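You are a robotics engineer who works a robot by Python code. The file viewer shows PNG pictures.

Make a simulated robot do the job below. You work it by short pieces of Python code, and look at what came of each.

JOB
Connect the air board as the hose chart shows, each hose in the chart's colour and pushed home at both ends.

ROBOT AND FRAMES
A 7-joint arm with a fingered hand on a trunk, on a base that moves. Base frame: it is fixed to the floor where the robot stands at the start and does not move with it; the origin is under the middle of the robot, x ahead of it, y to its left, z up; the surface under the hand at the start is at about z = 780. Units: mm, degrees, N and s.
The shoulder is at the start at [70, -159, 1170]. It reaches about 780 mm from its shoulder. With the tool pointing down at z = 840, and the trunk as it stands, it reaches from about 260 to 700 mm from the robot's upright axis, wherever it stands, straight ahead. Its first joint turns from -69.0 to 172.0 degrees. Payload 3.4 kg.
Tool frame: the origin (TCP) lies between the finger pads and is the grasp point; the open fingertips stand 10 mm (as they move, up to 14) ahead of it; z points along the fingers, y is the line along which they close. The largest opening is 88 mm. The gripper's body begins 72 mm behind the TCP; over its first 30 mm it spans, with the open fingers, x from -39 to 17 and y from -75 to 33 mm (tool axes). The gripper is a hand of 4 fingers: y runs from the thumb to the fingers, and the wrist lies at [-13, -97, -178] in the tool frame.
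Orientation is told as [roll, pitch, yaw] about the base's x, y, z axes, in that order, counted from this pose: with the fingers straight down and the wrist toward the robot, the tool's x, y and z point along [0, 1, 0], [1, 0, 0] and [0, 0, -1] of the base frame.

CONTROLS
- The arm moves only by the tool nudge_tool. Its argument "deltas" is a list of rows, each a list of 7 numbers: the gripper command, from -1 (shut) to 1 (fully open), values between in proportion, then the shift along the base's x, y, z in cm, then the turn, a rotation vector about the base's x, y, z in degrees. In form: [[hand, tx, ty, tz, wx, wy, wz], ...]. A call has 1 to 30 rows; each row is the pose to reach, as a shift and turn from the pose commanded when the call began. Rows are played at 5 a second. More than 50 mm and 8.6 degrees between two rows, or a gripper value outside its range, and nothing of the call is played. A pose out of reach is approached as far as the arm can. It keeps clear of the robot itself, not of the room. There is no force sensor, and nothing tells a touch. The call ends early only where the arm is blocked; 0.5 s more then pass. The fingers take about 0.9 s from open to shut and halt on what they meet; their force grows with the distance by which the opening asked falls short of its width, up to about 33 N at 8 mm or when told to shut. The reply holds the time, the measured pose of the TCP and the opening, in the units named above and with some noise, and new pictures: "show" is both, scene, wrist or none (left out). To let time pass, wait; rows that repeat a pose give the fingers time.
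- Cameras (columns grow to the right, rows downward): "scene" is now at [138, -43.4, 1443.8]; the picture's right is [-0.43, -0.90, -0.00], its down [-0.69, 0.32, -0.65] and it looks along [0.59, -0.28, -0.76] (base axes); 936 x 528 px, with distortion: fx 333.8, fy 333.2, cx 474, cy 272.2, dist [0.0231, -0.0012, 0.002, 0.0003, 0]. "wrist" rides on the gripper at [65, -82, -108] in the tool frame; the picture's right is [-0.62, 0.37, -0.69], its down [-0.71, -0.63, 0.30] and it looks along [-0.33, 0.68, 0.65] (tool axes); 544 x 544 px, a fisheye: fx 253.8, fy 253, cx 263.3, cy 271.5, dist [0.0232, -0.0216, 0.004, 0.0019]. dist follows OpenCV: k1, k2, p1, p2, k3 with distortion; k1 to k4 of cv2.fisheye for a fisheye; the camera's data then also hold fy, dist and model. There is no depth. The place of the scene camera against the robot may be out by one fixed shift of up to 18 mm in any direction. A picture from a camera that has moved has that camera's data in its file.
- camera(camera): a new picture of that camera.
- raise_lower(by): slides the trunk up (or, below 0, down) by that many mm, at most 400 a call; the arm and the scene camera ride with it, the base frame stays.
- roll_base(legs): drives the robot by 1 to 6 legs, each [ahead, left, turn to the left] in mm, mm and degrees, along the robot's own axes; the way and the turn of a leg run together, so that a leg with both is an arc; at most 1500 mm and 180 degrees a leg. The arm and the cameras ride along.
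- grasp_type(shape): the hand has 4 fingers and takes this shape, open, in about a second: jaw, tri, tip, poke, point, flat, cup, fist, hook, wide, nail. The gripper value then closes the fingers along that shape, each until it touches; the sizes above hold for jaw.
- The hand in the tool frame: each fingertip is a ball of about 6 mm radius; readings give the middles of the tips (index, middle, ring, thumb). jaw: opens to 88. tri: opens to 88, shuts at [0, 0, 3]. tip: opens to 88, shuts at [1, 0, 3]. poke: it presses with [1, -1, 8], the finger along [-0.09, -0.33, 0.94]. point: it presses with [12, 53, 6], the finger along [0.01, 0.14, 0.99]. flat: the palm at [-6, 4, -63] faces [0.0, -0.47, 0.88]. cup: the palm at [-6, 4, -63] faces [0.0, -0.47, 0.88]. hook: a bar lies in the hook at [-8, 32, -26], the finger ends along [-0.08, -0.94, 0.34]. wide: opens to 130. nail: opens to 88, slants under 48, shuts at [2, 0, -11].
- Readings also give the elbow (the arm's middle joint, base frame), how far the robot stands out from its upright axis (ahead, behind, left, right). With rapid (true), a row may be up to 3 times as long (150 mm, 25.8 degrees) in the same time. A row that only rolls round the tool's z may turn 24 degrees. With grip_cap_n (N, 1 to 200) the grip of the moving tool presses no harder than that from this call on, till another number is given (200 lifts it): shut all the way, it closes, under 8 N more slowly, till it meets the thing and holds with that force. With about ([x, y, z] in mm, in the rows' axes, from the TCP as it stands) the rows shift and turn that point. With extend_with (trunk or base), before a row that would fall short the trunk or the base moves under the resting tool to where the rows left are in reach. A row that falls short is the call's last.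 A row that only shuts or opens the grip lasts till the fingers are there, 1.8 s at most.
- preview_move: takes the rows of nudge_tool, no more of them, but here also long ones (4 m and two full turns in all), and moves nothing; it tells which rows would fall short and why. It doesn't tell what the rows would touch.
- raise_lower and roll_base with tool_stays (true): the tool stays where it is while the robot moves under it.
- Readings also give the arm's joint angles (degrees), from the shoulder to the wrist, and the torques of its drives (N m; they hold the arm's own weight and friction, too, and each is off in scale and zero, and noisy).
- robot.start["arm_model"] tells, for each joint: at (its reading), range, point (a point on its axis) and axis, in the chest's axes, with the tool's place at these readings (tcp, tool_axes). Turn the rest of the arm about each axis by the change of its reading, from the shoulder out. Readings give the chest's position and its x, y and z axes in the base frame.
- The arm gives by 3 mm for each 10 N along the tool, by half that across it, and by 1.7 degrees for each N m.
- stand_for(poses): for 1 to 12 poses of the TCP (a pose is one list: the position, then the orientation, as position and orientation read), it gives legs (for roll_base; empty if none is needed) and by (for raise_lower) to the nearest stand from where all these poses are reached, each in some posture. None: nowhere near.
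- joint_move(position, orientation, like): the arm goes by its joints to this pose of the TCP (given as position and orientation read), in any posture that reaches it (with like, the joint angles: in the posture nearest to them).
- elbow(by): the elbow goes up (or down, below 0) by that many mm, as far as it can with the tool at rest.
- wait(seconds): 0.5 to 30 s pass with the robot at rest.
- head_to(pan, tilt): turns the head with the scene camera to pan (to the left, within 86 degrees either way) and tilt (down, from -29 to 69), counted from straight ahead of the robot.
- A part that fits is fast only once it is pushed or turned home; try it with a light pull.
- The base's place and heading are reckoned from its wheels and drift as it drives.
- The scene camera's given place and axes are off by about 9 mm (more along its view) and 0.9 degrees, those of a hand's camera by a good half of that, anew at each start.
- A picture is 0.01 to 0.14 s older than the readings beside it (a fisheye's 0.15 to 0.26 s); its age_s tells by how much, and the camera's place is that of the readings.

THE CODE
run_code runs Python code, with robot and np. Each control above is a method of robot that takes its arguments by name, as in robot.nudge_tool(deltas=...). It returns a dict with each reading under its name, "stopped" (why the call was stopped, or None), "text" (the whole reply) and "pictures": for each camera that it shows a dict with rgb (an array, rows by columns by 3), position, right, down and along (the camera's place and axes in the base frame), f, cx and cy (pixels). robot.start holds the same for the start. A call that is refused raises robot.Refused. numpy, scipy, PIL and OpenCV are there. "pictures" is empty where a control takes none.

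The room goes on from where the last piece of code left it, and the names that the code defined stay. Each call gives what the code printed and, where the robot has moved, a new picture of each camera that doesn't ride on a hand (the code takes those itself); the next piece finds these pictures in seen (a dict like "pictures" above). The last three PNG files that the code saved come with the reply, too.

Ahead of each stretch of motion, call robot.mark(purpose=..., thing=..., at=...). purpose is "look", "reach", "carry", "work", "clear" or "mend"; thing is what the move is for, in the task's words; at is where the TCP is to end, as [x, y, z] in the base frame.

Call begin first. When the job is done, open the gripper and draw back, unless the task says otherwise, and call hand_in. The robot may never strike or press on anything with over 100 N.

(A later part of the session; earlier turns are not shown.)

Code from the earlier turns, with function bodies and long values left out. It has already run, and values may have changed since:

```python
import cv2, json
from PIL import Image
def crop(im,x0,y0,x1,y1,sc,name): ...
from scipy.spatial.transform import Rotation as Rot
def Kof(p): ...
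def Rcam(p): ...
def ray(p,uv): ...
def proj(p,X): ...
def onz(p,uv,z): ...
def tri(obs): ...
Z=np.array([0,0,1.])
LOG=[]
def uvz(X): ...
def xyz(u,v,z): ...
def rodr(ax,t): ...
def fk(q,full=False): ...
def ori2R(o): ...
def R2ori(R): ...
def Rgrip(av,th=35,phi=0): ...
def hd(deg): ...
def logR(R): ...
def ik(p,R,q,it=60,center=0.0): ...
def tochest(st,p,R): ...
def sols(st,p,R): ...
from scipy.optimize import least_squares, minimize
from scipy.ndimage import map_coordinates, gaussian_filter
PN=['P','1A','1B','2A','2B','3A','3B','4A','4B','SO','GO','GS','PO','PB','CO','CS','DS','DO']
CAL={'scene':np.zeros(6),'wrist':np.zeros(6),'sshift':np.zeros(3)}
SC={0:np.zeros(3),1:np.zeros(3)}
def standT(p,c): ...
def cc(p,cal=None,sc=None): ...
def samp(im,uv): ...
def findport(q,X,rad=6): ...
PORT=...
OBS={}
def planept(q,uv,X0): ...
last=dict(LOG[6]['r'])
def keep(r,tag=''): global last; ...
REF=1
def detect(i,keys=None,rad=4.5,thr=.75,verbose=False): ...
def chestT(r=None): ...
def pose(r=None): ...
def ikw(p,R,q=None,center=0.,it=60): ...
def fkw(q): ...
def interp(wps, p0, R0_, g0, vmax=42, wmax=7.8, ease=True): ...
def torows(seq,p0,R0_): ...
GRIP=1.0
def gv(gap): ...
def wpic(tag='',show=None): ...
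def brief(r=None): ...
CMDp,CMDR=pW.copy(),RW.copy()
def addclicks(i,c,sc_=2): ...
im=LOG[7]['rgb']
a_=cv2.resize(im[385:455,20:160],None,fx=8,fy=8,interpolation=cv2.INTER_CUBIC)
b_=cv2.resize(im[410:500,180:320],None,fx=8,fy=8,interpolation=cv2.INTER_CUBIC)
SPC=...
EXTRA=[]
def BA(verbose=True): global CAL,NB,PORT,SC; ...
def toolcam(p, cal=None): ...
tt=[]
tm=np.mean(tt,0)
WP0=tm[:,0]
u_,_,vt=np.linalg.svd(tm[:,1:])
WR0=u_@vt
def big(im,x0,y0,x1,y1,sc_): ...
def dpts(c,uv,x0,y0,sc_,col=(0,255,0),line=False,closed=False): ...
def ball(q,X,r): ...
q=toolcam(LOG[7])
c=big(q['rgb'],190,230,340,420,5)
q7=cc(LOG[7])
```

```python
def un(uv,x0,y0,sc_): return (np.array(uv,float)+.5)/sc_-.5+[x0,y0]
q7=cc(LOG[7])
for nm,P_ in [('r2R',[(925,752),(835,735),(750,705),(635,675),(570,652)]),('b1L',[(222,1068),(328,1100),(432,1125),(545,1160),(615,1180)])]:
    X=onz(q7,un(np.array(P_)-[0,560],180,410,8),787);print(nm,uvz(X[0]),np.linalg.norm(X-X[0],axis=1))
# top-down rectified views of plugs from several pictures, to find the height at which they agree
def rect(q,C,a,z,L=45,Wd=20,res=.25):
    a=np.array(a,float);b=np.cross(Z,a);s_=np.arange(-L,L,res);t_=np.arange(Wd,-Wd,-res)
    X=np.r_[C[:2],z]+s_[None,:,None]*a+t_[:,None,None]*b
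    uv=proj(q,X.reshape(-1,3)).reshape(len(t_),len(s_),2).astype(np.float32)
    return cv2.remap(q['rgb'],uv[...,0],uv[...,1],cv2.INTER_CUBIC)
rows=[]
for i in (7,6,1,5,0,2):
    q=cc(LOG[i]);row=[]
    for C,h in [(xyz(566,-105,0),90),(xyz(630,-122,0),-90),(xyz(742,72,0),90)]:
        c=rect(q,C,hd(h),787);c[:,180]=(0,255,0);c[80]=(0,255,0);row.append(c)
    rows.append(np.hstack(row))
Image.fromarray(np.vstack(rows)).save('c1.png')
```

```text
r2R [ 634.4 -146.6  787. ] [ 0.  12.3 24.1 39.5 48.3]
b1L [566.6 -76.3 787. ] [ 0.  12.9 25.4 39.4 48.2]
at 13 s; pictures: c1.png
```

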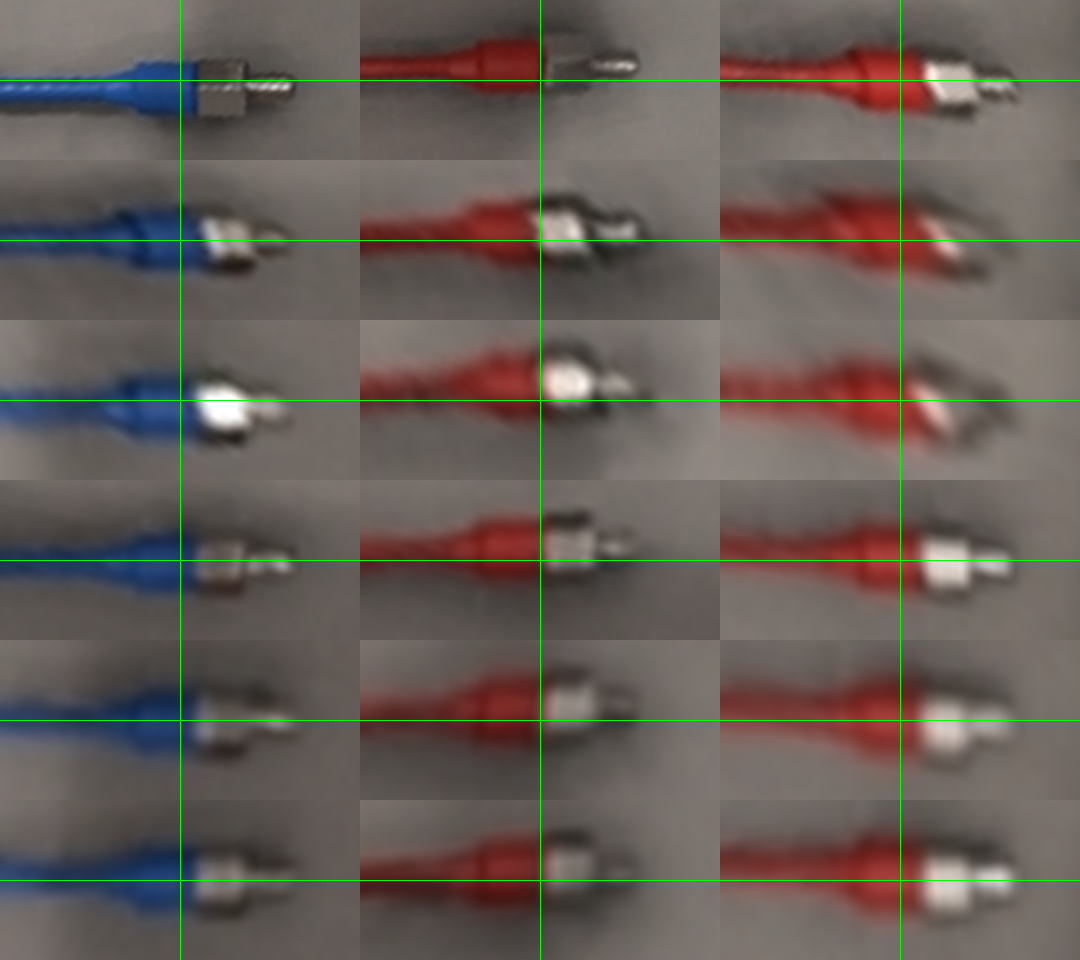

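```python
def go(wps,vmax=42,wmax=7.8,show='none',hold=0,cap=None,check=True,ease=True,tag='',**kw):
    global CMDp,CMDR,GRIP
    wps=[(np.array(w[0],float),w[1],GRIP if len(w)<3 or w[2] is None else w[2]) for w in wps]
    sq=interp(wps,CMDp,CMDR,GRIP,vmax,wmax,ease);sq+=[sq[-1]]*hold
    while sq:
        n=len(sq) if len(sq)<=30 else int(np.ceil(len(sq)/np.ceil(len(sq)/30)))
        part,sq=sq[:n],sq[n:]
        rows=torows(part,CMDp,CMDR)
        if check:
            t=robot.preview_move(deltas=rows)['text']
            if 'every row is in reach' not in t: print('PREVIEW',t);raise RuntimeError('not in reach')
        a=dict(deltas=rows,**kw)
        if cap: a['grip_cap_n']=cap
        if show!='none' and not sq: a['show']=show
        r=keep(robot.nudge_tool(**a),tag)
        CMDp,CMDR,GRIP=part[-1][0].copy(),part[-1][1].copy(),part[-1][2]
        if r['stopped']:
            print('STOPPED',r['text']);CMDp,CMDR=pose();raise RuntimeError('stopped')
    return r
TH=37;GS_=31   # tilt of the plug in the hand, grip distance from the plug's tip
def pickpose(G,h,th=TH,phi=0,tipmid=np.array([0.5,0,3.5])):
    R=Rgrip(hd(h),th,phi);return G-R@tipmid,R
G=xyz(741.5,70,788);pg,Rg=pickpose(G,88)
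r=go([(pg+xyz(-8,-14,32),Rg,gv(30))],hold=1);brief();print(last['fingertips'],np.array(last['position'])-CMDp)
p=wpic('pre1',2);print(p['id'],detect(p['id'],verbose=True))
```

```text
t 15.5 stopped None uvz [732.9  53.2 821.1] ori [37.1, 0.3, -17.9] gap 25.3 q [101.7, 13.6, 43.4, 88.2, 19.0, 19.9, -23.0]
[[0.0, 21.5, 4.5], [-7.2, -3.2, -39.8], [-20.9, -5.6, -46.5], [-0.7, -21.0, 2.7]] [-0.5 -0.2 -1.4]
8 P 0.15 (-3.0,4.5) | 1A 0.16 (5.9,-0.0) | 1B 0.59 (-1.1,1.1) | 2A 0.14 (1.0,-6.3) | SO 0.99 (-0.2,0.6)
8 1
at 16 s; pictures: scene, w0.png
```

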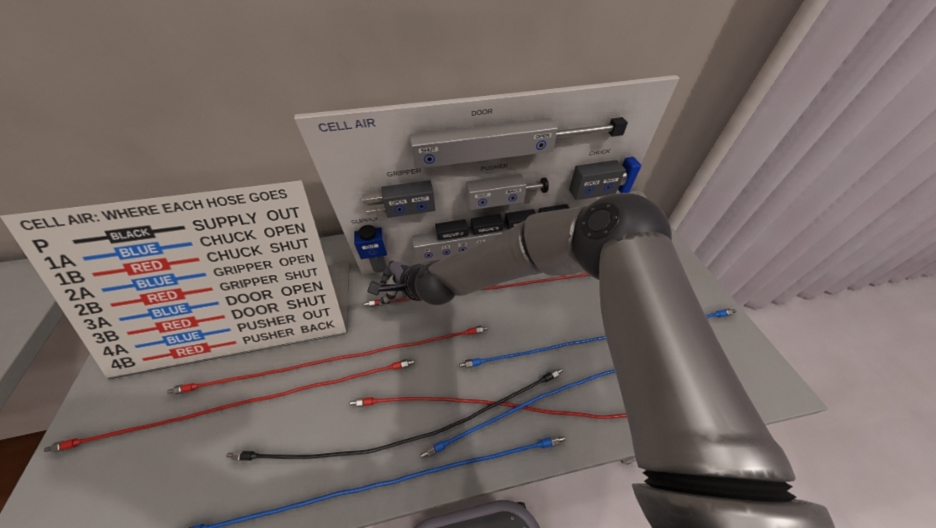

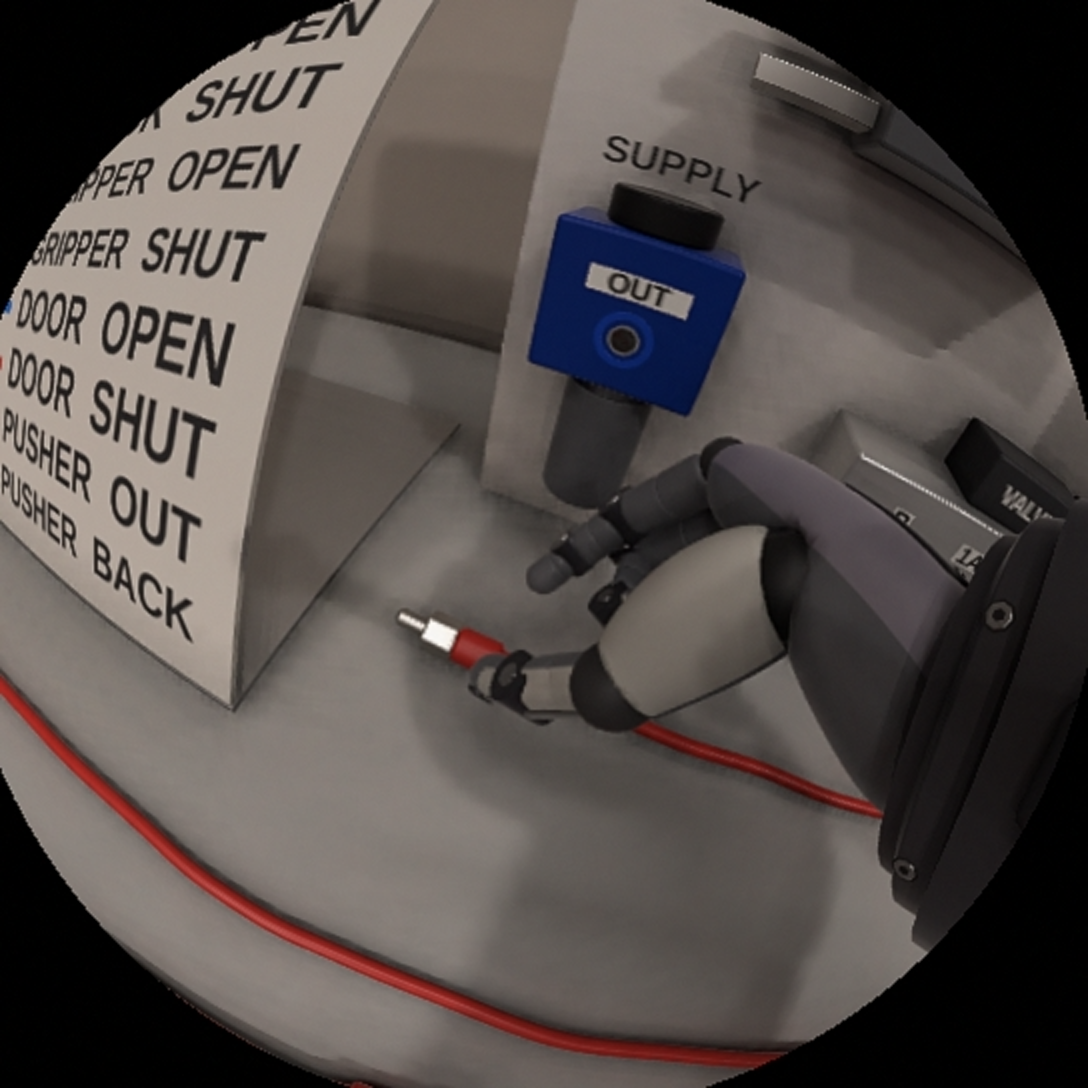

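```python
PD=dict(stem=12.,hexe=24.5,slv=39.5,boot=48.5,rs=3.,rh=6.5,rv=6.5)
def plugcontour(q,T,a,smax=39):
    # returns 3D points, 3D outward offsets, kind (0 stem,1 hex,2 sleeve)
    a=a/np.linalg.norm(a);d=T-20*a-q['position'];d/=np.linalg.norm(d);n=np.cross(a,d);n/=np.linalg.norm(n);m=np.cross(a,n)
    if m@d>0:m=-m
    P=[];N=[];K=[]
    def side(s0,s1,r,k):
        for s_ in np.arange(s0,s1+.01,1.):
            for sg in(1,-1): P.append(T-s_*a+sg*r*n);N.append(sg*n);K.append(k)
    side(3,10,PD['rs'],0);side(13.5,23.5,PD['rh'],1);side(26,min(smax,38),PD['rv'],2)
    e=a-d*(a@d);e/=np.linalg.norm(e)
    for t in np.radians([-60,-40,-20,0,20,40,60]):
        w=e*np.cos(t)+n*np.sin(t);P.append(T-2.2*a+np.sin(t)*n*2.6+np.cos(t)*e*2.2);N.append(w);K.append(3)
    for t in np.radians(np.arange(-70,71,14)):
        P.append(T-PD['hexe']*a+6.3*(m*np.cos(t)+n*np.sin(t)));N.append(a);K.append(4)
    for t in np.radians([-75,-60,-45,45,60,75]):
        P.append(T-PD['stem']*a+6.3*(m*np.cos(t)+n*np.sin(t)));N.append(a);K.append(5)
    return np.array(P),np.array(N),np.array(K)
def drawplug(c,q,T,a,x0,y0,sc_,col=(0,255,0)):
    P,N,K=plugcontour(q,T,a);dpts(c,proj(q,P),x0,y0,sc_,col)
def showplug(q,T,a,name='c1.png',half=42,sc_=7,extra=None,ctr=None):
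    uv=proj(q,T-18*a if ctr is None else ctr)[0].astype(int);H,W=q['rgb'].shape[:2]
    x0=int(np.clip(uv[0]-half,0,W-2*half));y0=int(np.clip(uv[1]-half,0,H-2*half))
    raw=big(q['rgb'],x0,y0,x0+2*half,y0+2*half,sc_)
    g=255/max(np.percentile(raw,97),60);raw=np.clip(raw*min(g*.9,2.2),0,255).astype(np.uint8);c=raw.copy()
    drawplug(c,q,T,a,x0,y0,sc_)
    if extra: extra(c,x0,y0,sc_)
    out=np.hstack([raw,c])
    if name: Image.fromarray(out).save(name)
    return out
def plugscore(q,ims,T,a,col,smax,occl=None):
    P,N,K=plugcontour(q,T,a,smax);uv=proj(q,P);nn=proj(q,P+.3*N)-uv;nn/=np.linalg.norm(nn,axis=1,keepdims=True)
    ci=samp(ims,uv-.8*nn);co=samp(ims,uv+.8*nn)
    if col=='red': f=lambda c:(c[:,0]-(c[:,1]+c[:,2])/2)/(c.mean(1)+25)
    elif col=='blue': f=lambda c:(c[:,2]-c[:,0])/(c.mean(1)+25)
    else: f=lambda c:-np.log(c.mean(1)+12)
    ch=f(ci)-f(co);lu=np.abs(np.log(ci.mean(1)+20)-np.log(co.mean(1)+20))
    v=np.where((K==2)|(K==4),1.3*np.tanh(ch*1.5),np.tanh(lu*3)*np.where(K==1,.35,np.where(K==3,1.,.7)))
    if occl is not None: v=v*occl(uv)
    return v.sum()
def fitplug(q,mk,x0,steps,col,smax=38,sig=(2.,1.,.5),prior=None,grid=None,occl=None):
    im=q['rgb'].astype(np.float32);x=np.array(x0,float);steps=np.array(steps,float)
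    for n,sg in enumerate(sig):
        ims=gaussian_filter(im,(sg,sg,0))
        f=lambda x:-plugscore(q,ims,*mk(x),col,smax,occl)+(prior(x) if prior else 0)
        if n==0 and grid is not None:
            x=min((x+np.array(g) for g in grid),key=f)
        o=minimize(f,x,method='Nelder-Mead',options=dict(xatol=.02,fatol=.01,initial_simplex=np.vstack([x,x+np.diag(steps*sg)])));x=o.x
    return x,-o.fun
ZP=787.
def tableplug(q,u,v,h,col,rad=6,smax=38,z=None,show='c1.png',hs=(0,)):
    # u,v of the grip point
    z=z or ZP
    mk=lambda x:(xyz(x[0],x[1],z)+GS_*hd(x[2]),hd(x[2]))
    G_=np.arange(-rad,rad+.1,2)
    x,s_=fitplug(q,mk,[u,v,h],[1,1,3],col,smax,grid=[(a,b,c) for a in G_ for b in G_ for c in hs])
    if show: showplug(q,*mk(x),name=show)
    return x,s_
q=cc(LOG[8]);print(tableplug(q,741.5,70,88,'red',smax=32))
print(tableplug(cc(LOG[7]),741.5,70,88,'red',show=None),tableplug(cc(LOG[5]),741.5,70,88,'red',show=None),tableplug(cc(LOG[6]),741.5,70,88,'red',show=None))
print(tableplug(cc(LOG[7]),565,-107,90,'blue',show='c2.png'))
p,R=pose();print(R.T@(LOG[8]['position']-p))
```

```text
(array([742.2,  70. ,  84.9]), np.float64(33.54296753131785))
(array([742.1,  69.3,  84.8]), np.float64(48.64810279235243)) (array([741.6,  68.5,  87.3]), np.float64(47.33638960160315)) (array([739.9,  65.8,  98.8]), np.float64(39.05991104315035))
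(array([ 568.1, -107.3,   93.7]), np.float64(45.1624018500559))
[  65.4  -82.9 -106.6]
at 16 s; pictures: c1.png, c2.png
```

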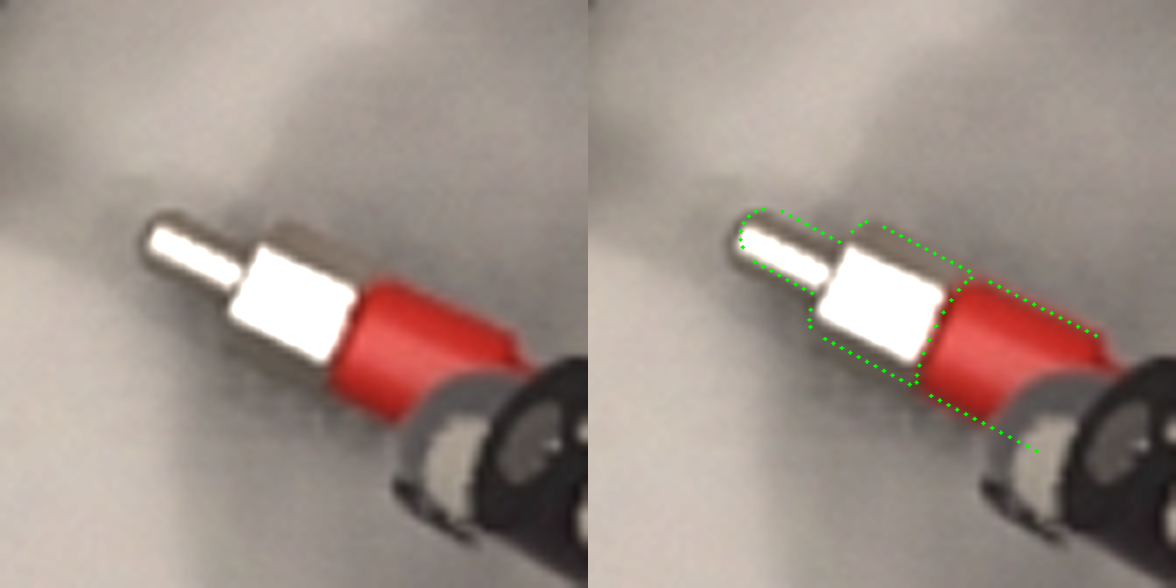

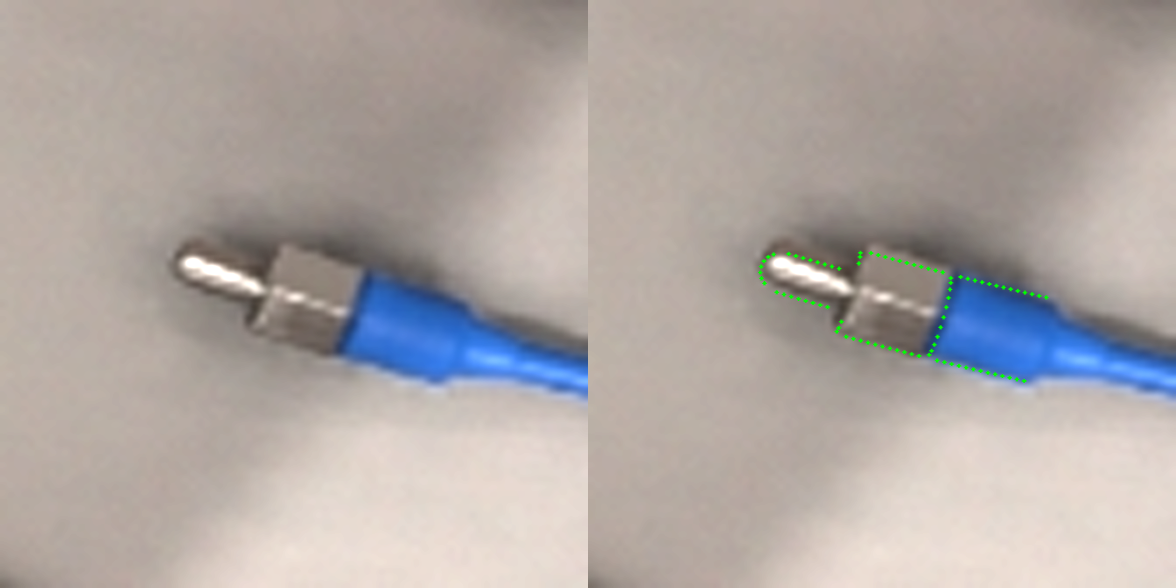

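```python
PD.update(rv=6.9,rh=6.7)
def comp(p,R):
    # command that makes the measured pose equal (p,R), from the present offset
    pm,Rm=pose();return p+(CMDp-pm),(CMDR@Rm.T)@R
G=xyz(742.2,70,788);pg,Rg=comp(*pickpose(G,86,tipmid=np.array([-0.3,0,3.6])))
r=go([(pg+xyz(0,-3,10),Rg),(pg,Rg)],vmax=18,hold=1);brief();print(last['fingertips'],np.array(last['position'])-CMDp,last['joint torques'])
p,R=pose();print('tips',uvz(p+np.array(last['fingertips'])@R.T))
w=wpic('at1');q=cc(w);x,s_=tableplug(q,742.2,70,86,'red',rad=2,smax=30,show=None);print(x,s_)
qt=toolcam(w)
def tipsov(c,x0,y0,sc_):
    for f in (last['fingertips'][0],last['fingertips'][3]): dpts(c,ball(qt,np.array(f),6),x0,y0,sc_,(255,255,0),line=True)
showplug(q,xyz(x[0],x[1],ZP)+GS_*hd(x[2]),hd(x[2]),half=55,sc_=6,extra=tipsov,ctr=xyz(x[0],x[1],ZP));
```

```text
t 16.6 stopped None uvz [742.3  68.4 792. ] ori [37.0, -0.1, -20.0] gap 25.3 q [95.7, 9.6, 44.5, 81.3, 17.8, 21.5, -21.9]
[[0.0, 21.5, 4.5], [-7.2, -3.2, -39.8], [-20.9, -5.6, -46.5], [-0.7, -21.0, 2.7]] [-0.2  0.  -0.4] [12.5, 0.54, 4.15, -1.88, -0.32, 0.12, 0.01]
tips [[764.   69.6 788.4]
 [737.   39.  819.4]
 [733.6  24.2 816.5]
 [721.4  70.9 789.4]]
[745.5  69.5  90.1] 25.209848534490447
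at 17 s; pictures: scene, c1.png
```

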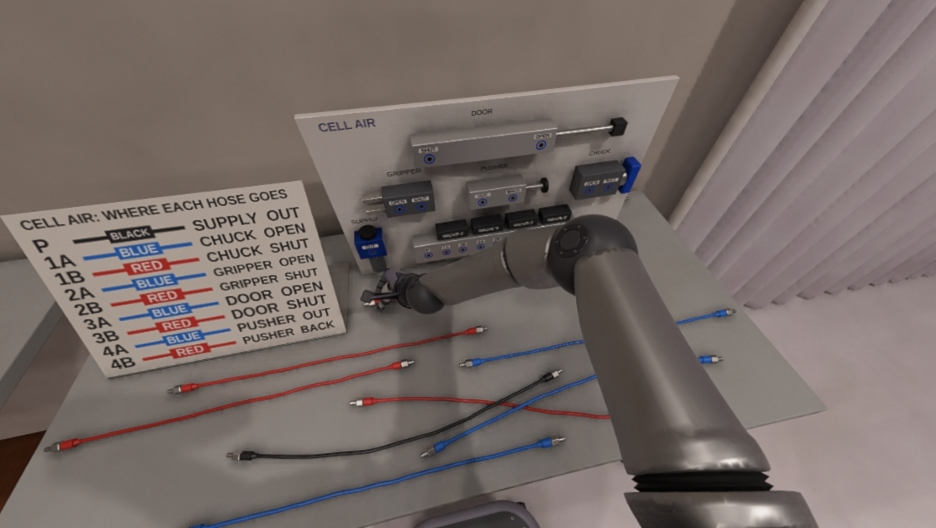

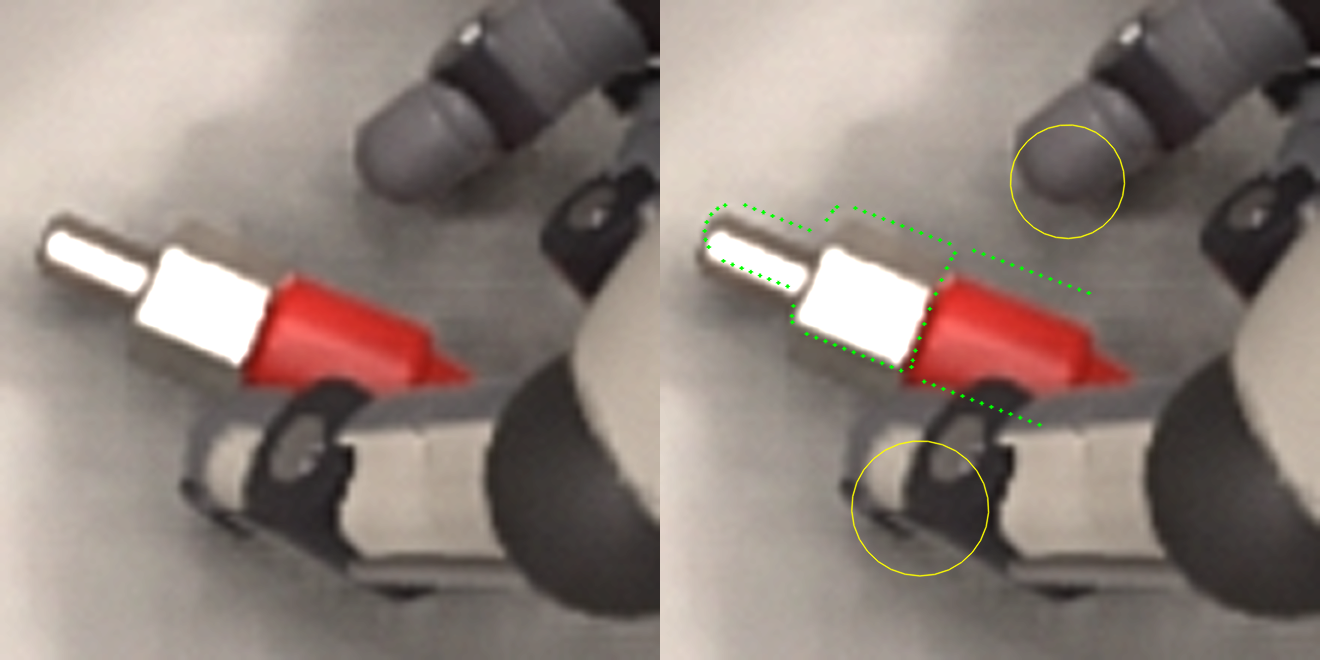

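```python
PD.update(stem=13.,hexe=25.,rs=3.,rv=6.6,rh=6.6)
def plugscore(q,ims,T,a,col,smax,occl=None):
    P,N,K=plugcontour(q,T,a,smax);uv=proj(q,P);nn=proj(q,P+.3*N)-uv;nn/=np.linalg.norm(nn,axis=1,keepdims=True)
    ci=samp(ims,uv-.7*nn);co=samp(ims,uv+.7*nn)
    if col=='red': f=lambda c:(c[:,0]-(c[:,1]+c[:,2])/2)/(c.mean(1)+25)
    elif col=='blue': f=lambda c:(c[:,2]-c[:,0])/(c.mean(1)+25)
    else: f=lambda c:-np.log(c.mean(1)+12)
    ch=f(ci)-f(co);lu=np.log(co.mean(1)+20)-np.log(ci.mean(1)+20)
    lu=np.where(K==5,np.abs(lu)*.5,np.maximum(lu*POL,-.02))
    v=np.where((K==2)|(K==4),1.5*np.tanh(ch*1.5),np.tanh(lu*4)*np.where(K==1,.5,np.where(K==3,1.3,1.)))
    if occl is not None: v=v*occl(uv)
    return v.sum()
POL=1
outs=[]
for i,u_,v_,h_,col,sm in [(9,742.2,70,86,'red',38),(8,742.2,70,86,'red',38),(7,568,-107,92,'blue',38)]:
    q=cc(LOG[i]);x,s_=tableplug(q,u_,v_,h_,col,rad=2,smax=sm,show=None);print(i,x,s_)
    outs.append(showplug(q,xyz(x[0],x[1],ZP)+GS_*hd(x[2]),hd(x[2]),name=None,half=42,sc_=7)[110:480])
Image.fromarray(np.vstack(outs)).save('c1.png')
# fingertip observations
FT=[]
for i,off in [(7,(0,-6.0)),(9,(0.8,-5.7))]:
    X=np.array(LOG[i]['r']['fingertips'][0]);FT.append((X,proj(toolcam(LOG[i]),X)[0]+off))
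X=np.array(LOG[7]['r']['fingertips'][3]);FT.append((X,proj(toolcam(LOG[7]),X)[0]+(0,-6.6)))
print(FT)
for i in (1,6,7,8,9):
    p,R=pose(LOG[i]['r']);Rc,tc=chestT(LOG[i]['r']);pf,Rf=fk(np.array(LOG[i]['r']['joint angles']));pf=Rc@pf+tc
    print(i,R.T@(LOG[i]['position']-p),R.T@(LOG[i]['position']-pf),np.degrees(logR(R.T@Rcam(LOG[i])@WR0.T)).round(2).tolist())
```

```text
9 [741.5  70.1  97.7] 29.101355433650312
8 [741.9  70.9  98.5] 35.926541947387165
7 [ 567.8 -106.8   99.7] 38.96765092192217
[(array([-0.3, 49.1,  2.5]), array([287.1, 259.6])), (array([ 0. , 21.5,  4.5]), array([272.2, 287.1])), (array([  0. , -49.6,   1. ]), array([223.9, 386.6]))]
1 [  65.6  -83.7 -106.2] [  63.4  -83.1 -106.8] [-0.02, -0.08, 0.02]
6 [  65.5  -83.8 -106.6] [  65.5  -84.6 -104.6] [-0.05, 0.09, -0.16]
7 [  62.7  -82.2 -106.7] [  62.4  -83.5 -107.9] [0.1, 0.0, 0.11]
8 [  65.4  -82.9 -106.6] [  64.3  -84.5 -107.7] [-0.09, -0.11, -0.1]
9 [  64.2  -81.8 -107.3] [  63.1  -82.6 -108.6] [0.07, -0.11, -0.24]
at 17 s; pictures: c1.png
```

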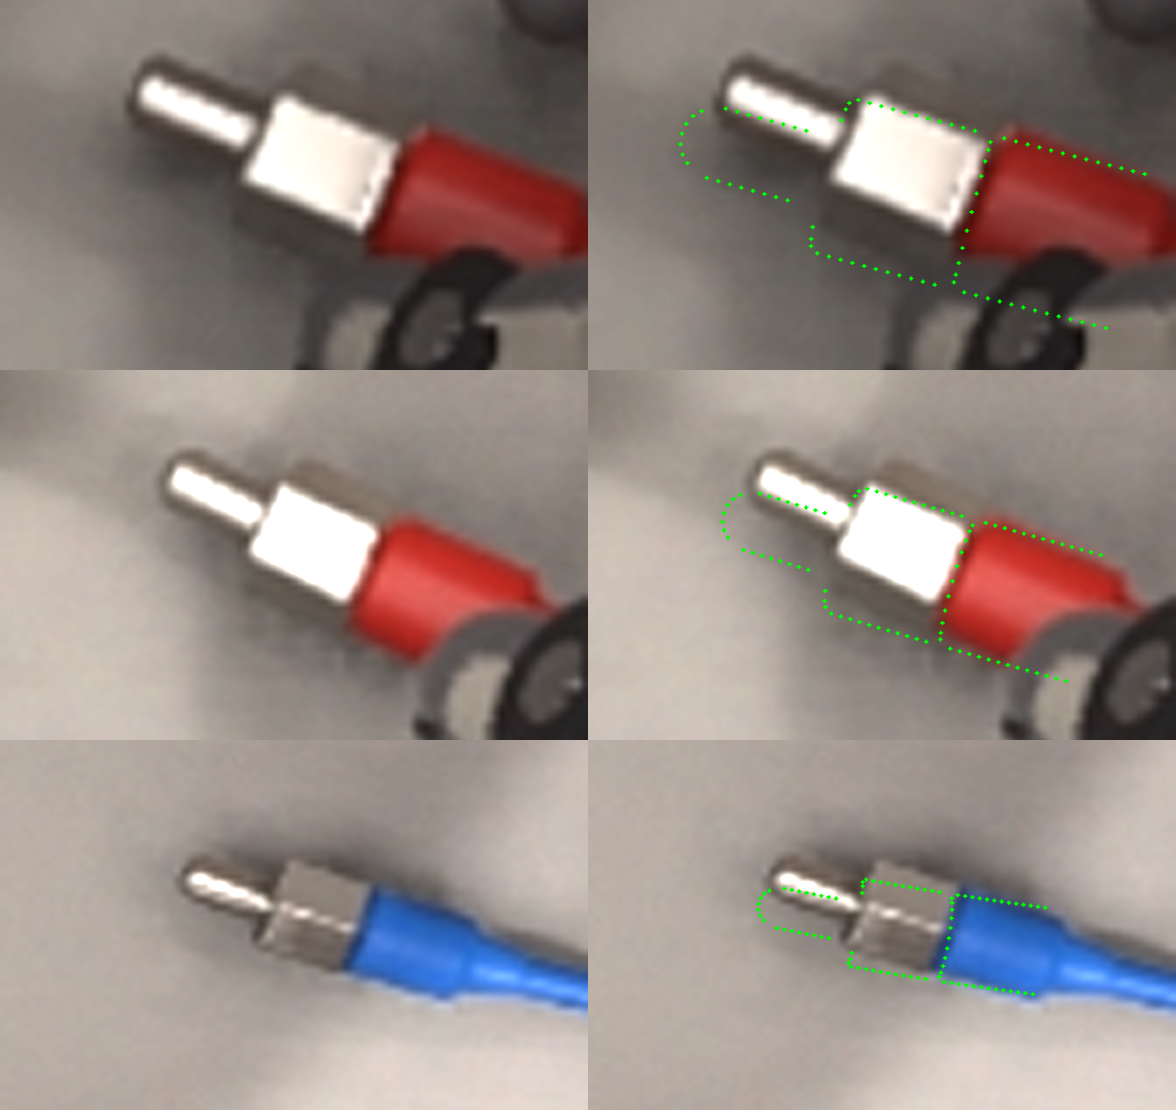

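```python
WP0=np.mean([pose(LOG[i]['r'])[1].T@(LOG[i]['position']-pose(LOG[i]['r'])[0]) for i in (1,6,7,8,9)],0);print(WP0)
def ftres(cal,sc):
    q=toolcam(LOG[7],cal);return np.concatenate([(proj(q,X)[0]-uv)/1.0 for X,uv in FT])
EXTRA[:]=[ftres]
print(detect(9,verbose=True))
BA();print(ftres(CAL,SC))
def chroma(c,col):
    if col=='red': return (c[...,0]-(c[...,1]+c[...,2])/2)/(c.mean(-1)+25)
    if col=='blue': return (c[...,2]-c[...,0])/(c.mean(-1)+25)
    return -np.log(c.mean(-1)+12)
def sleevecontour(q,T,a):
    d=T-30*a-q['position'];d/=np.linalg.norm(d);n=np.cross(a,d);n/=np.linalg.norm(n);m=np.cross(a,n)
    if m@d>0:m=-m
    ss=np.r_[np.arange(26,39),np.arange(42,56)];rr=np.interp(ss,[0,39.5,40,48.5,60],[6.6,6.6,5,3,3])
    P=[T-ss[:,None]*a+sg*rr[:,None]*n for sg in(1,-1)];N=[np.tile(sg*n,(len(ss),1)) for sg in(1,-1)]
    t=np.radians(np.arange(-66,67,11))[:,None];P.append(T-PD['hexe']*a+6.3*(m*np.cos(t)+n*np.sin(t)));N.append(np.tile(a,(len(t),1)))
    return np.vstack(P),np.vstack(N)
def fitsleeve(q,mk,x0,steps,col,grid=None,sig=(2,1,.6)):
    C=chroma(q['rgb'].astype(np.float32),col);x=np.array(x0,float);steps=np.array(steps,float)
    for n,sg in enumerate(sig):
        I=gaussian_filter(C,sg)
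        def f(x):
            P,N=sleevecontour(q,*mk(x));uv=proj(q,P);nn=proj(q,P+.3*N)-uv;nn/=np.linalg.norm(nn,axis=1,keepdims=True);e=.4+sg*.5
            a_=uv-e*nn;b_=uv+e*nn
            return -np.tanh(1.2*(map_coordinates(I,a_.T[::-1],order=1,mode='nearest')-map_coordinates(I,b_.T[::-1],order=1,mode='nearest'))).mean()
        if n==0 and grid is not None: x=min((x+np.array(g) for g in grid),key=f)
        o=minimize(f,x,method='Nelder-Mead',options=dict(xatol=.03,fatol=1e-4,initial_simplex=np.vstack([x,x+np.diag(steps*sg)])));x=o.x
    return x,round(-o.fun,2)
def tableplug(q,u,v,h,col,rad=6,z=None,show='c1.png',hs=(0,),half=42,sc_=6):
    z=z or ZP
    mk=lambda x:(xyz(x[0],x[1],z)+GS_*hd(x[2]),hd(x[2]))
    G_=np.arange(-rad,rad+.1,2)
    x,s_=fitsleeve(q,mk,[u,v,h],[1,1,3],col,grid=[(a,b,c) for a in G_ for b in G_ for c in hs])
    if show: showplug(q,*mk(x),name=show,half=half,sc_=sc_)
    return x,s_
for nm,u_,v_,h_,col,ids in [('b1L',567,-107,90,'blue',(7,6,1,5,2)),('r2R',634,-116,-90,'red',(7,6,1,5,2)),('r1L',742,70,86,'red',(9,8,7,5,2)),('r1R',716,-447,-90,'red',(6,1,5,2)),('r3R',585,38,-90,'red',(7,1,5,2))]:
    ob=[]
    for i in ids:
        q=cc(LOG[i]);x,s_=tableplug(q,u_,v_,h_,col,show=None);ob.append((q,proj(q,xyz(x[0],x[1],ZP))[0]));print('  ',i,x,s_,end='')
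    X,e=tri(ob);print('\n',nm,uvz(X),round(e,2))
```

```text
[  64.7  -82.9 -106.7]
9 P 0.98 (-0.3,0.2) | 1A 0.38 (1.9,-2.8) | 1B 0.15 (6.9,1.4) | SO 1.00 (-1.0,-0.1)
2
cal {'scene': array([  0.81,  -8.25, -17.04,   0.59,  -0.58,  -0.41]), 'wrist': array([-4.38,  5.91,  3.99,  0.74,  0.19,  0.23]), 'sshift': array([  5.04,   2.6 , -11.68])} 
sd [2.56 2.04 2.8  0.07 0.05 0.07 0.38 0.47 1.04 0.07 0.06 0.06 1.31 2.49 3.45] 
SC {1: array([0., 0., 0.]), 0: array([ 1.98, -0.45, -0.19])} port sd [0.76 0.49 1.  ] [0.89 0.59 1.02] P [795.07 -52.69 848.02] 4B [ 798.28 -356.24  848.2 ]
{0: (18, 0.06), 1: (15, 0.45), 2: (16, 0.2), 3: (16, 0.2), 4: (15, 0.32), 5: (18, 0.12), 6: (18, 0.2), 7: (7, 0.52), 8: (1, 0.72), 9: (2, 0.39)}
[ 0.1  1.5 -0.5  0.5  0.6 -0.5]
   7 [ 564.6 -106.9   90.2] 0.47   6 [ 562.3 -111.8   89.7] 0.42   1 [ 564.1 -111.2   90. ] 0.39   5 [ 563.  -108.9   90.6] 0.42   2 [ 561.7 -108.4   89.3] 0.4
 b1L [ 564.9 -108.9  783. ] 1.61
   7 [ 629.8 -115.9  -89. ] 0.45   6 [ 627.7 -119.   -89.4] 0.41   1 [ 629.7 -119.3  -88.5] 0.39   5 [ 628.8 -117.   -88.3] 0.41   2 [ 627.8 -115.6  -86.5] 0.36
 r2R [ 630.9 -117.   783.4] 1.68
   9 [737.4  69.   89.1] 0.19   8 [737.8  69.6  87.8] 0.24   7 [737.4  67.9  87.4] 0.48   5 [737.6  67.9  86.7] 0.4   2 [736.6  68.8  84.6] 0.39
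 r1L [739.1  69.1 784.5] 0.84
   6 [ 717.6 -452.3  -89.7] 0.41   1 [ 720.8 -452.6  -89.9] 0.38   5 [ 719.1 -451.7  -91. ] 0.4   2 [ 717.1 -451.1  -88.8] 0.39
 r1R [ 719.9 -452.6  785.6] 1.64
   7 [588.   34.5 -87.6] 0.48   1 [587.1  33.3 -86.3] 0.39   5 [586.6  35.2 -87.3] 0.4   2 [585.3  36.3 -85.5] 0.37
 r3R [588.5  36.  783.2] 0.92
at 17 s; pictures: none, as the robot has not moved
```

```python
ZP=784.2
def toolfrom(q):
    qt=toolcam(q);R=Rcam(q)@Rcam(qt).T;return q['position']-R@qt['position'],R
def corr(q,p,R):
    # command for which the true tool pose (as seen by picture q) becomes (p,R)
    pm,Rm=toolfrom(q);return CMDp+(p-pm),(R@Rm.T)@CMDR
q=cc(LOG[9]);x,s_=tableplug(q,739,69,87,'red',rad=2,show=None);print(x,uvz(toolfrom(q)[0]),uvz(CMDp))
pg,Rg=corr(q,*pickpose(xyz(739.2,69.3,ZP+.8),87,tipmid=np.array([0,0,3.4])));print(uvz(pg-CMDp))
r=go([(pg,Rg)]);print(last['fingertips'],np.array(last['position'])-CMDp,last['joint torques'])
r=go([(pg,Rg,-1)]);brief();print(last['fingertips'],np.array(last['position'])-CMDp,last['joint torques'])
w=wpic('grip1');qt=toolcam(w)
a0=np.array([np.cos(np.radians(TH)),0,np.sin(np.radians(TH))])
showplug(qt,np.array([0,0,4])+GS_*a0,a0,half=55,sc_=6,extra=tipsov,ctr=np.array([5,0,6.]));
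```

```text
[739.5  69.3  88.4] [743.5  67.6 792.3] [742.5  68.4 792.4]
[-4.4 -0.3 -4.6]
[[0.0, 21.5, 4.5], [-7.2, -3.2, -39.8], [-20.9, -5.6, -46.5], [1.4, -20.7, 3.1]] [ 1.3 -1.6  2.4] [10.64, 0.37, 2.95, -0.55, -0.17, 0.03, -0.08]
t 18.2 stopped None uvz [738.6  68.5 791.4] ori [37.1, -0.1, -19.6] gap 12.1 q [95.3, 10.3, 44.9, 81.9, 16.7, 21.7, -21.8]
[[-0.3, 12.5, 3.6], [-7.2, -3.2, -39.8], [-20.9, -5.6, -46.5], [1.1, -13.3, 3.1]] [0.6 0.2 3.5] [10.62, -0.42, 2.87, -0.89, -0.14, 0.14, -0.07]
at 18 s; pictures: scene, c1.png
```

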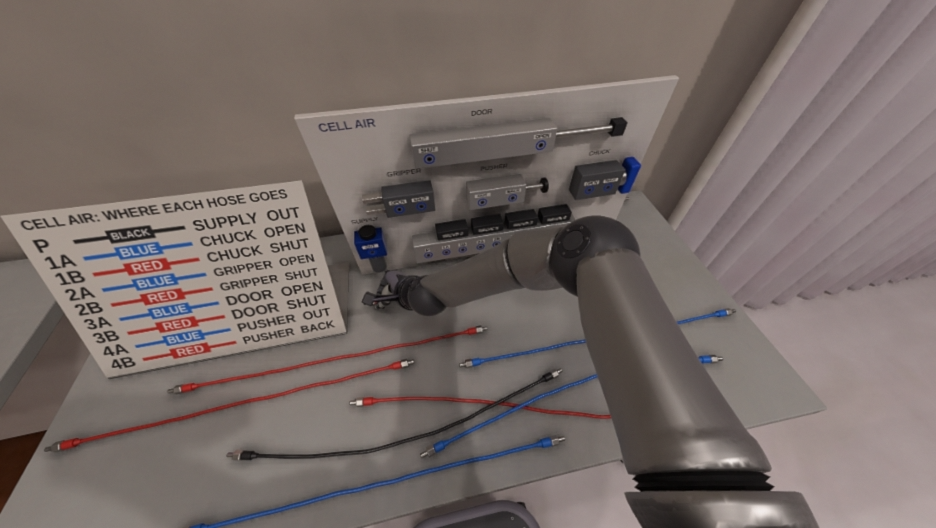

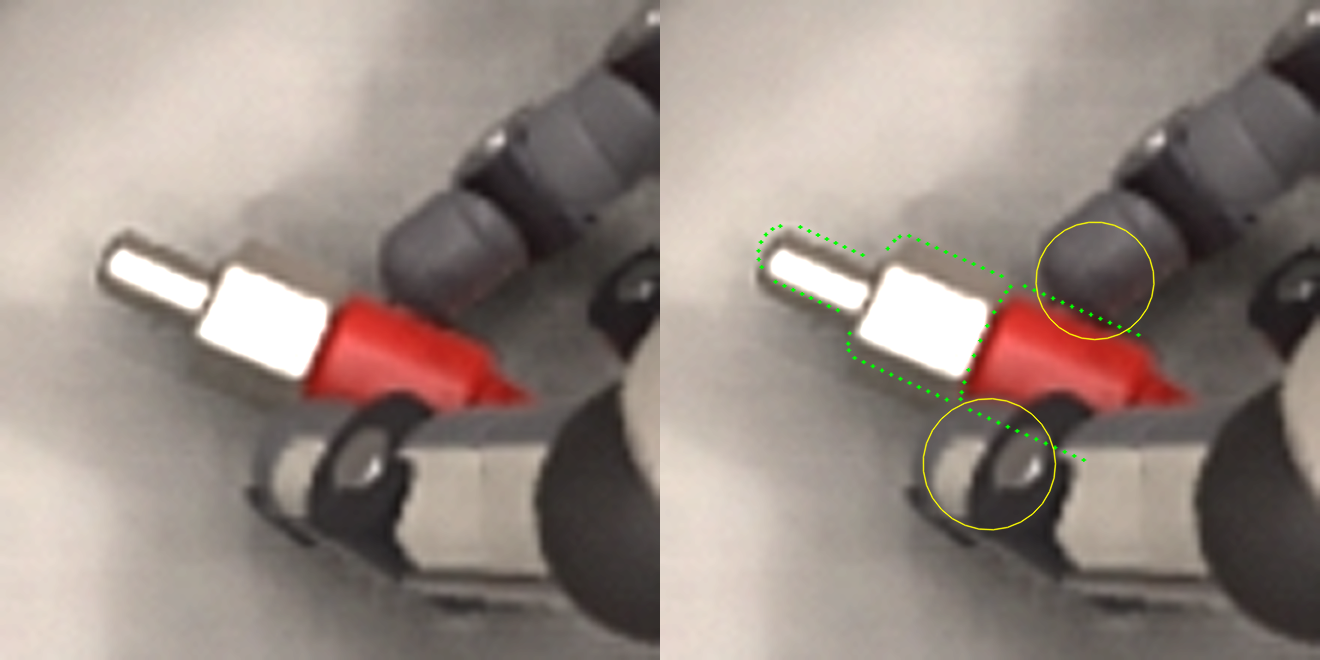

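```python
robot.mark(purpose='carry',thing='red hose, first plug to port 4B',at=list(PORT['4B']-19*NB))
r=go([(CMDp+xyz(-4,0,25),CMDR),(xyz(690,40,900),Rgrip(hd(75),TH)),(xyz(640,-40,960),Rgrip(hd(50),TH))],vmax=35);brief();print(last['fingertips'],np.array(last['position'])-CMDp)
w=wpic('lift1',2);qt=toolcam(w);print(w['id'],detect(w['id'],verbose=True))
showplug(qt,np.array([0,0,4])+GS_*a0,a0,half=55,sc_=6,extra=tipsov,ctr=np.array([5,0,6.]));
```

```text
t 20.6 stopped None uvz [639.2 -40.8 960.1] ori [36.8, 0.3, -55.9] gap 5.4 q [132.4, 24.0, 46.0, 131.0, 50.5, 62.9, -8.0]
[[1.4, 9.2, 2.8], [-7.6, -2.4, -49.8], [-20.8, -2.4, -55.6], [0.8, -10.0, 2.1]] [-1.  -0.5  0.1]
11 P 0.95 (-3.5,0.5) | 1A 0.95 (-3.0,0.7) | 1B 0.93 (-3.1,0.7) | 2A 0.91 (-2.9,0.7) | 2B 0.22 (-3.0,6.0) | 3A 0.06 (-4.0,4.5) | 3B 0.20 (-0.5,-7.1) | 4A 0.14 (1.1,8.0) | 4B 0.05 (-6.6,-6.0) | SO 0.99 (-3.1,0.4) | GO 0.99 (-3.4,0.3) | GS 0.99 (-3.4,0.4) | PO 0.97 (-3.2,0.4) | PB 0.95 (-3.0,0.5) | CO 0.74 (-2.5,0.6) | CS 0.61 (-2.1,0.6) | DS 0.99 (-3.5,0.4) | DO 0.95 (-3.5,0.4)
11 11
at 21 s; pictures: scene, w0.png, c1.png
```

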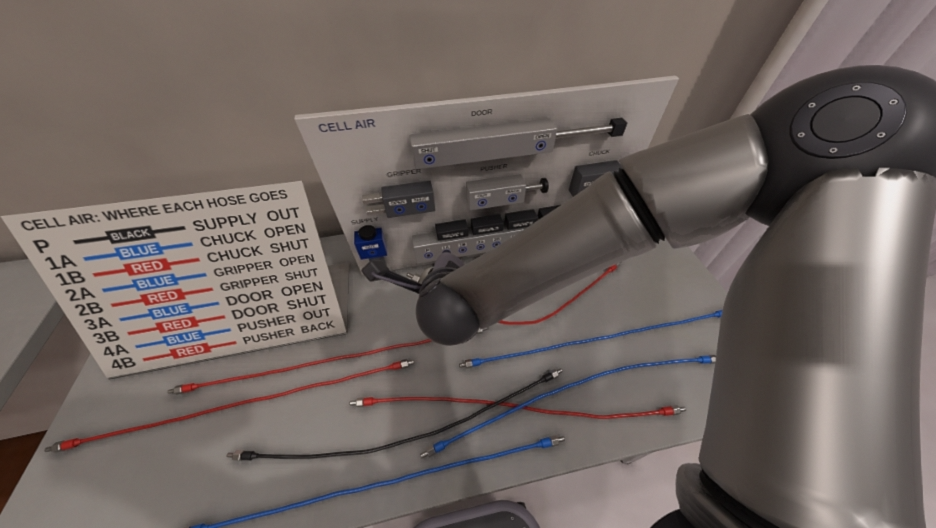

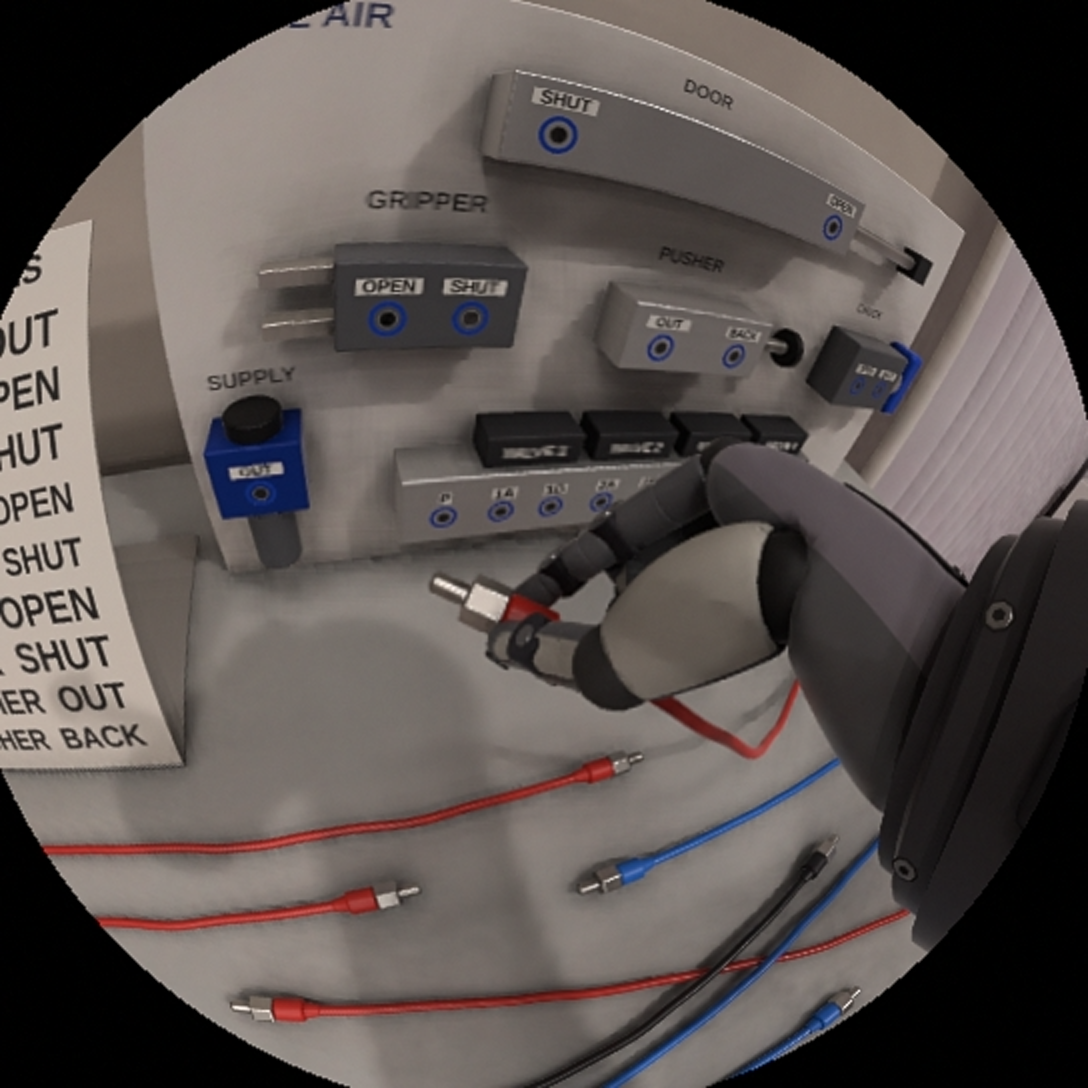

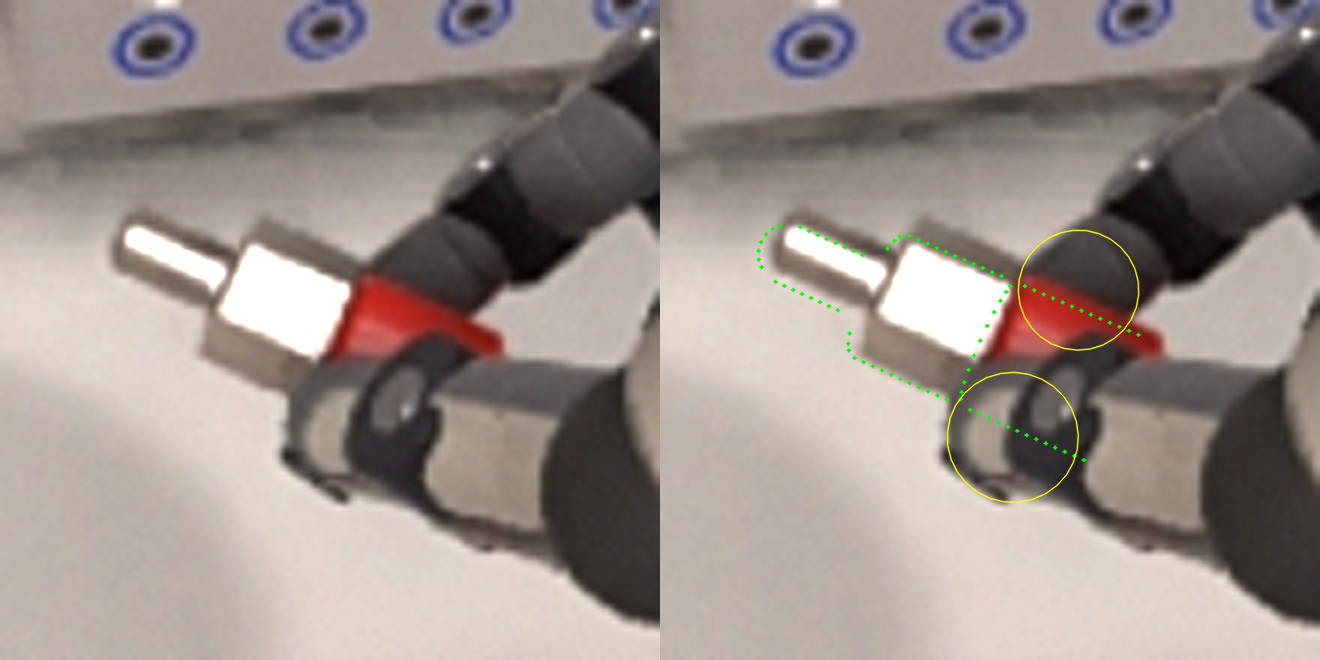

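```python
def plugrect(q,T,a,s0=-6,s1=44,w=12,res=.1):
    d=T-15*a-q['position'];d/=np.linalg.norm(d);n=np.cross(a,d);n/=np.linalg.norm(n)
    s_=np.arange(s0,s1,res);t_=np.arange(w,-w,-res)
    X=T-s_[None,:,None]*a+t_[:,None,None]*n
    uv=proj(q,X.reshape(-1,3)).reshape(len(t_),len(s_),2).astype(np.float32)
    return cv2.remap(q['rgb'],uv[...,0],uv[...,1],cv2.INTER_CUBIC)
def ruled(c,s0=-6,w=12,res=.05,ss=(0,13,25,39.5),ts=(-6.6,-3,0,3,6.6),gain=1.4):
    c=np.clip(c*gain,0,255).astype(np.uint8)
    for s_ in ss: c[::4,int(round((s_-s0)/res))]=(0,255,0)
    for t in ts: c[int(round((w-t)/res)),::6]=(0,255,0)
    return c
def avec(th,ps): t,p=np.radians([th,ps]);return np.array([np.cos(t)*np.cos(p),np.sin(p),np.sin(t)*np.cos(p)])
q=cc(LOG[9]);A=ruled(plugrect(q,xyz(739.3,69.3,ZP)+31*hd(87),hd(87),res=.05))
q=cc(LOG[7]);B=ruled(plugrect(q,xyz(565.2,-106.9,ZP)+31*hd(90.2),hd(90.2),res=.05))
qt=toolcam(LOG[11]);C=ruled(plugrect(qt,np.array([0,-.4,1.])+30*avec(36,0),avec(36,0),res=.05))
Image.fromarray(np.vstack([A,B,C])).save('c1.png')
```

```text
at 21 s; pictures: c1.png
```

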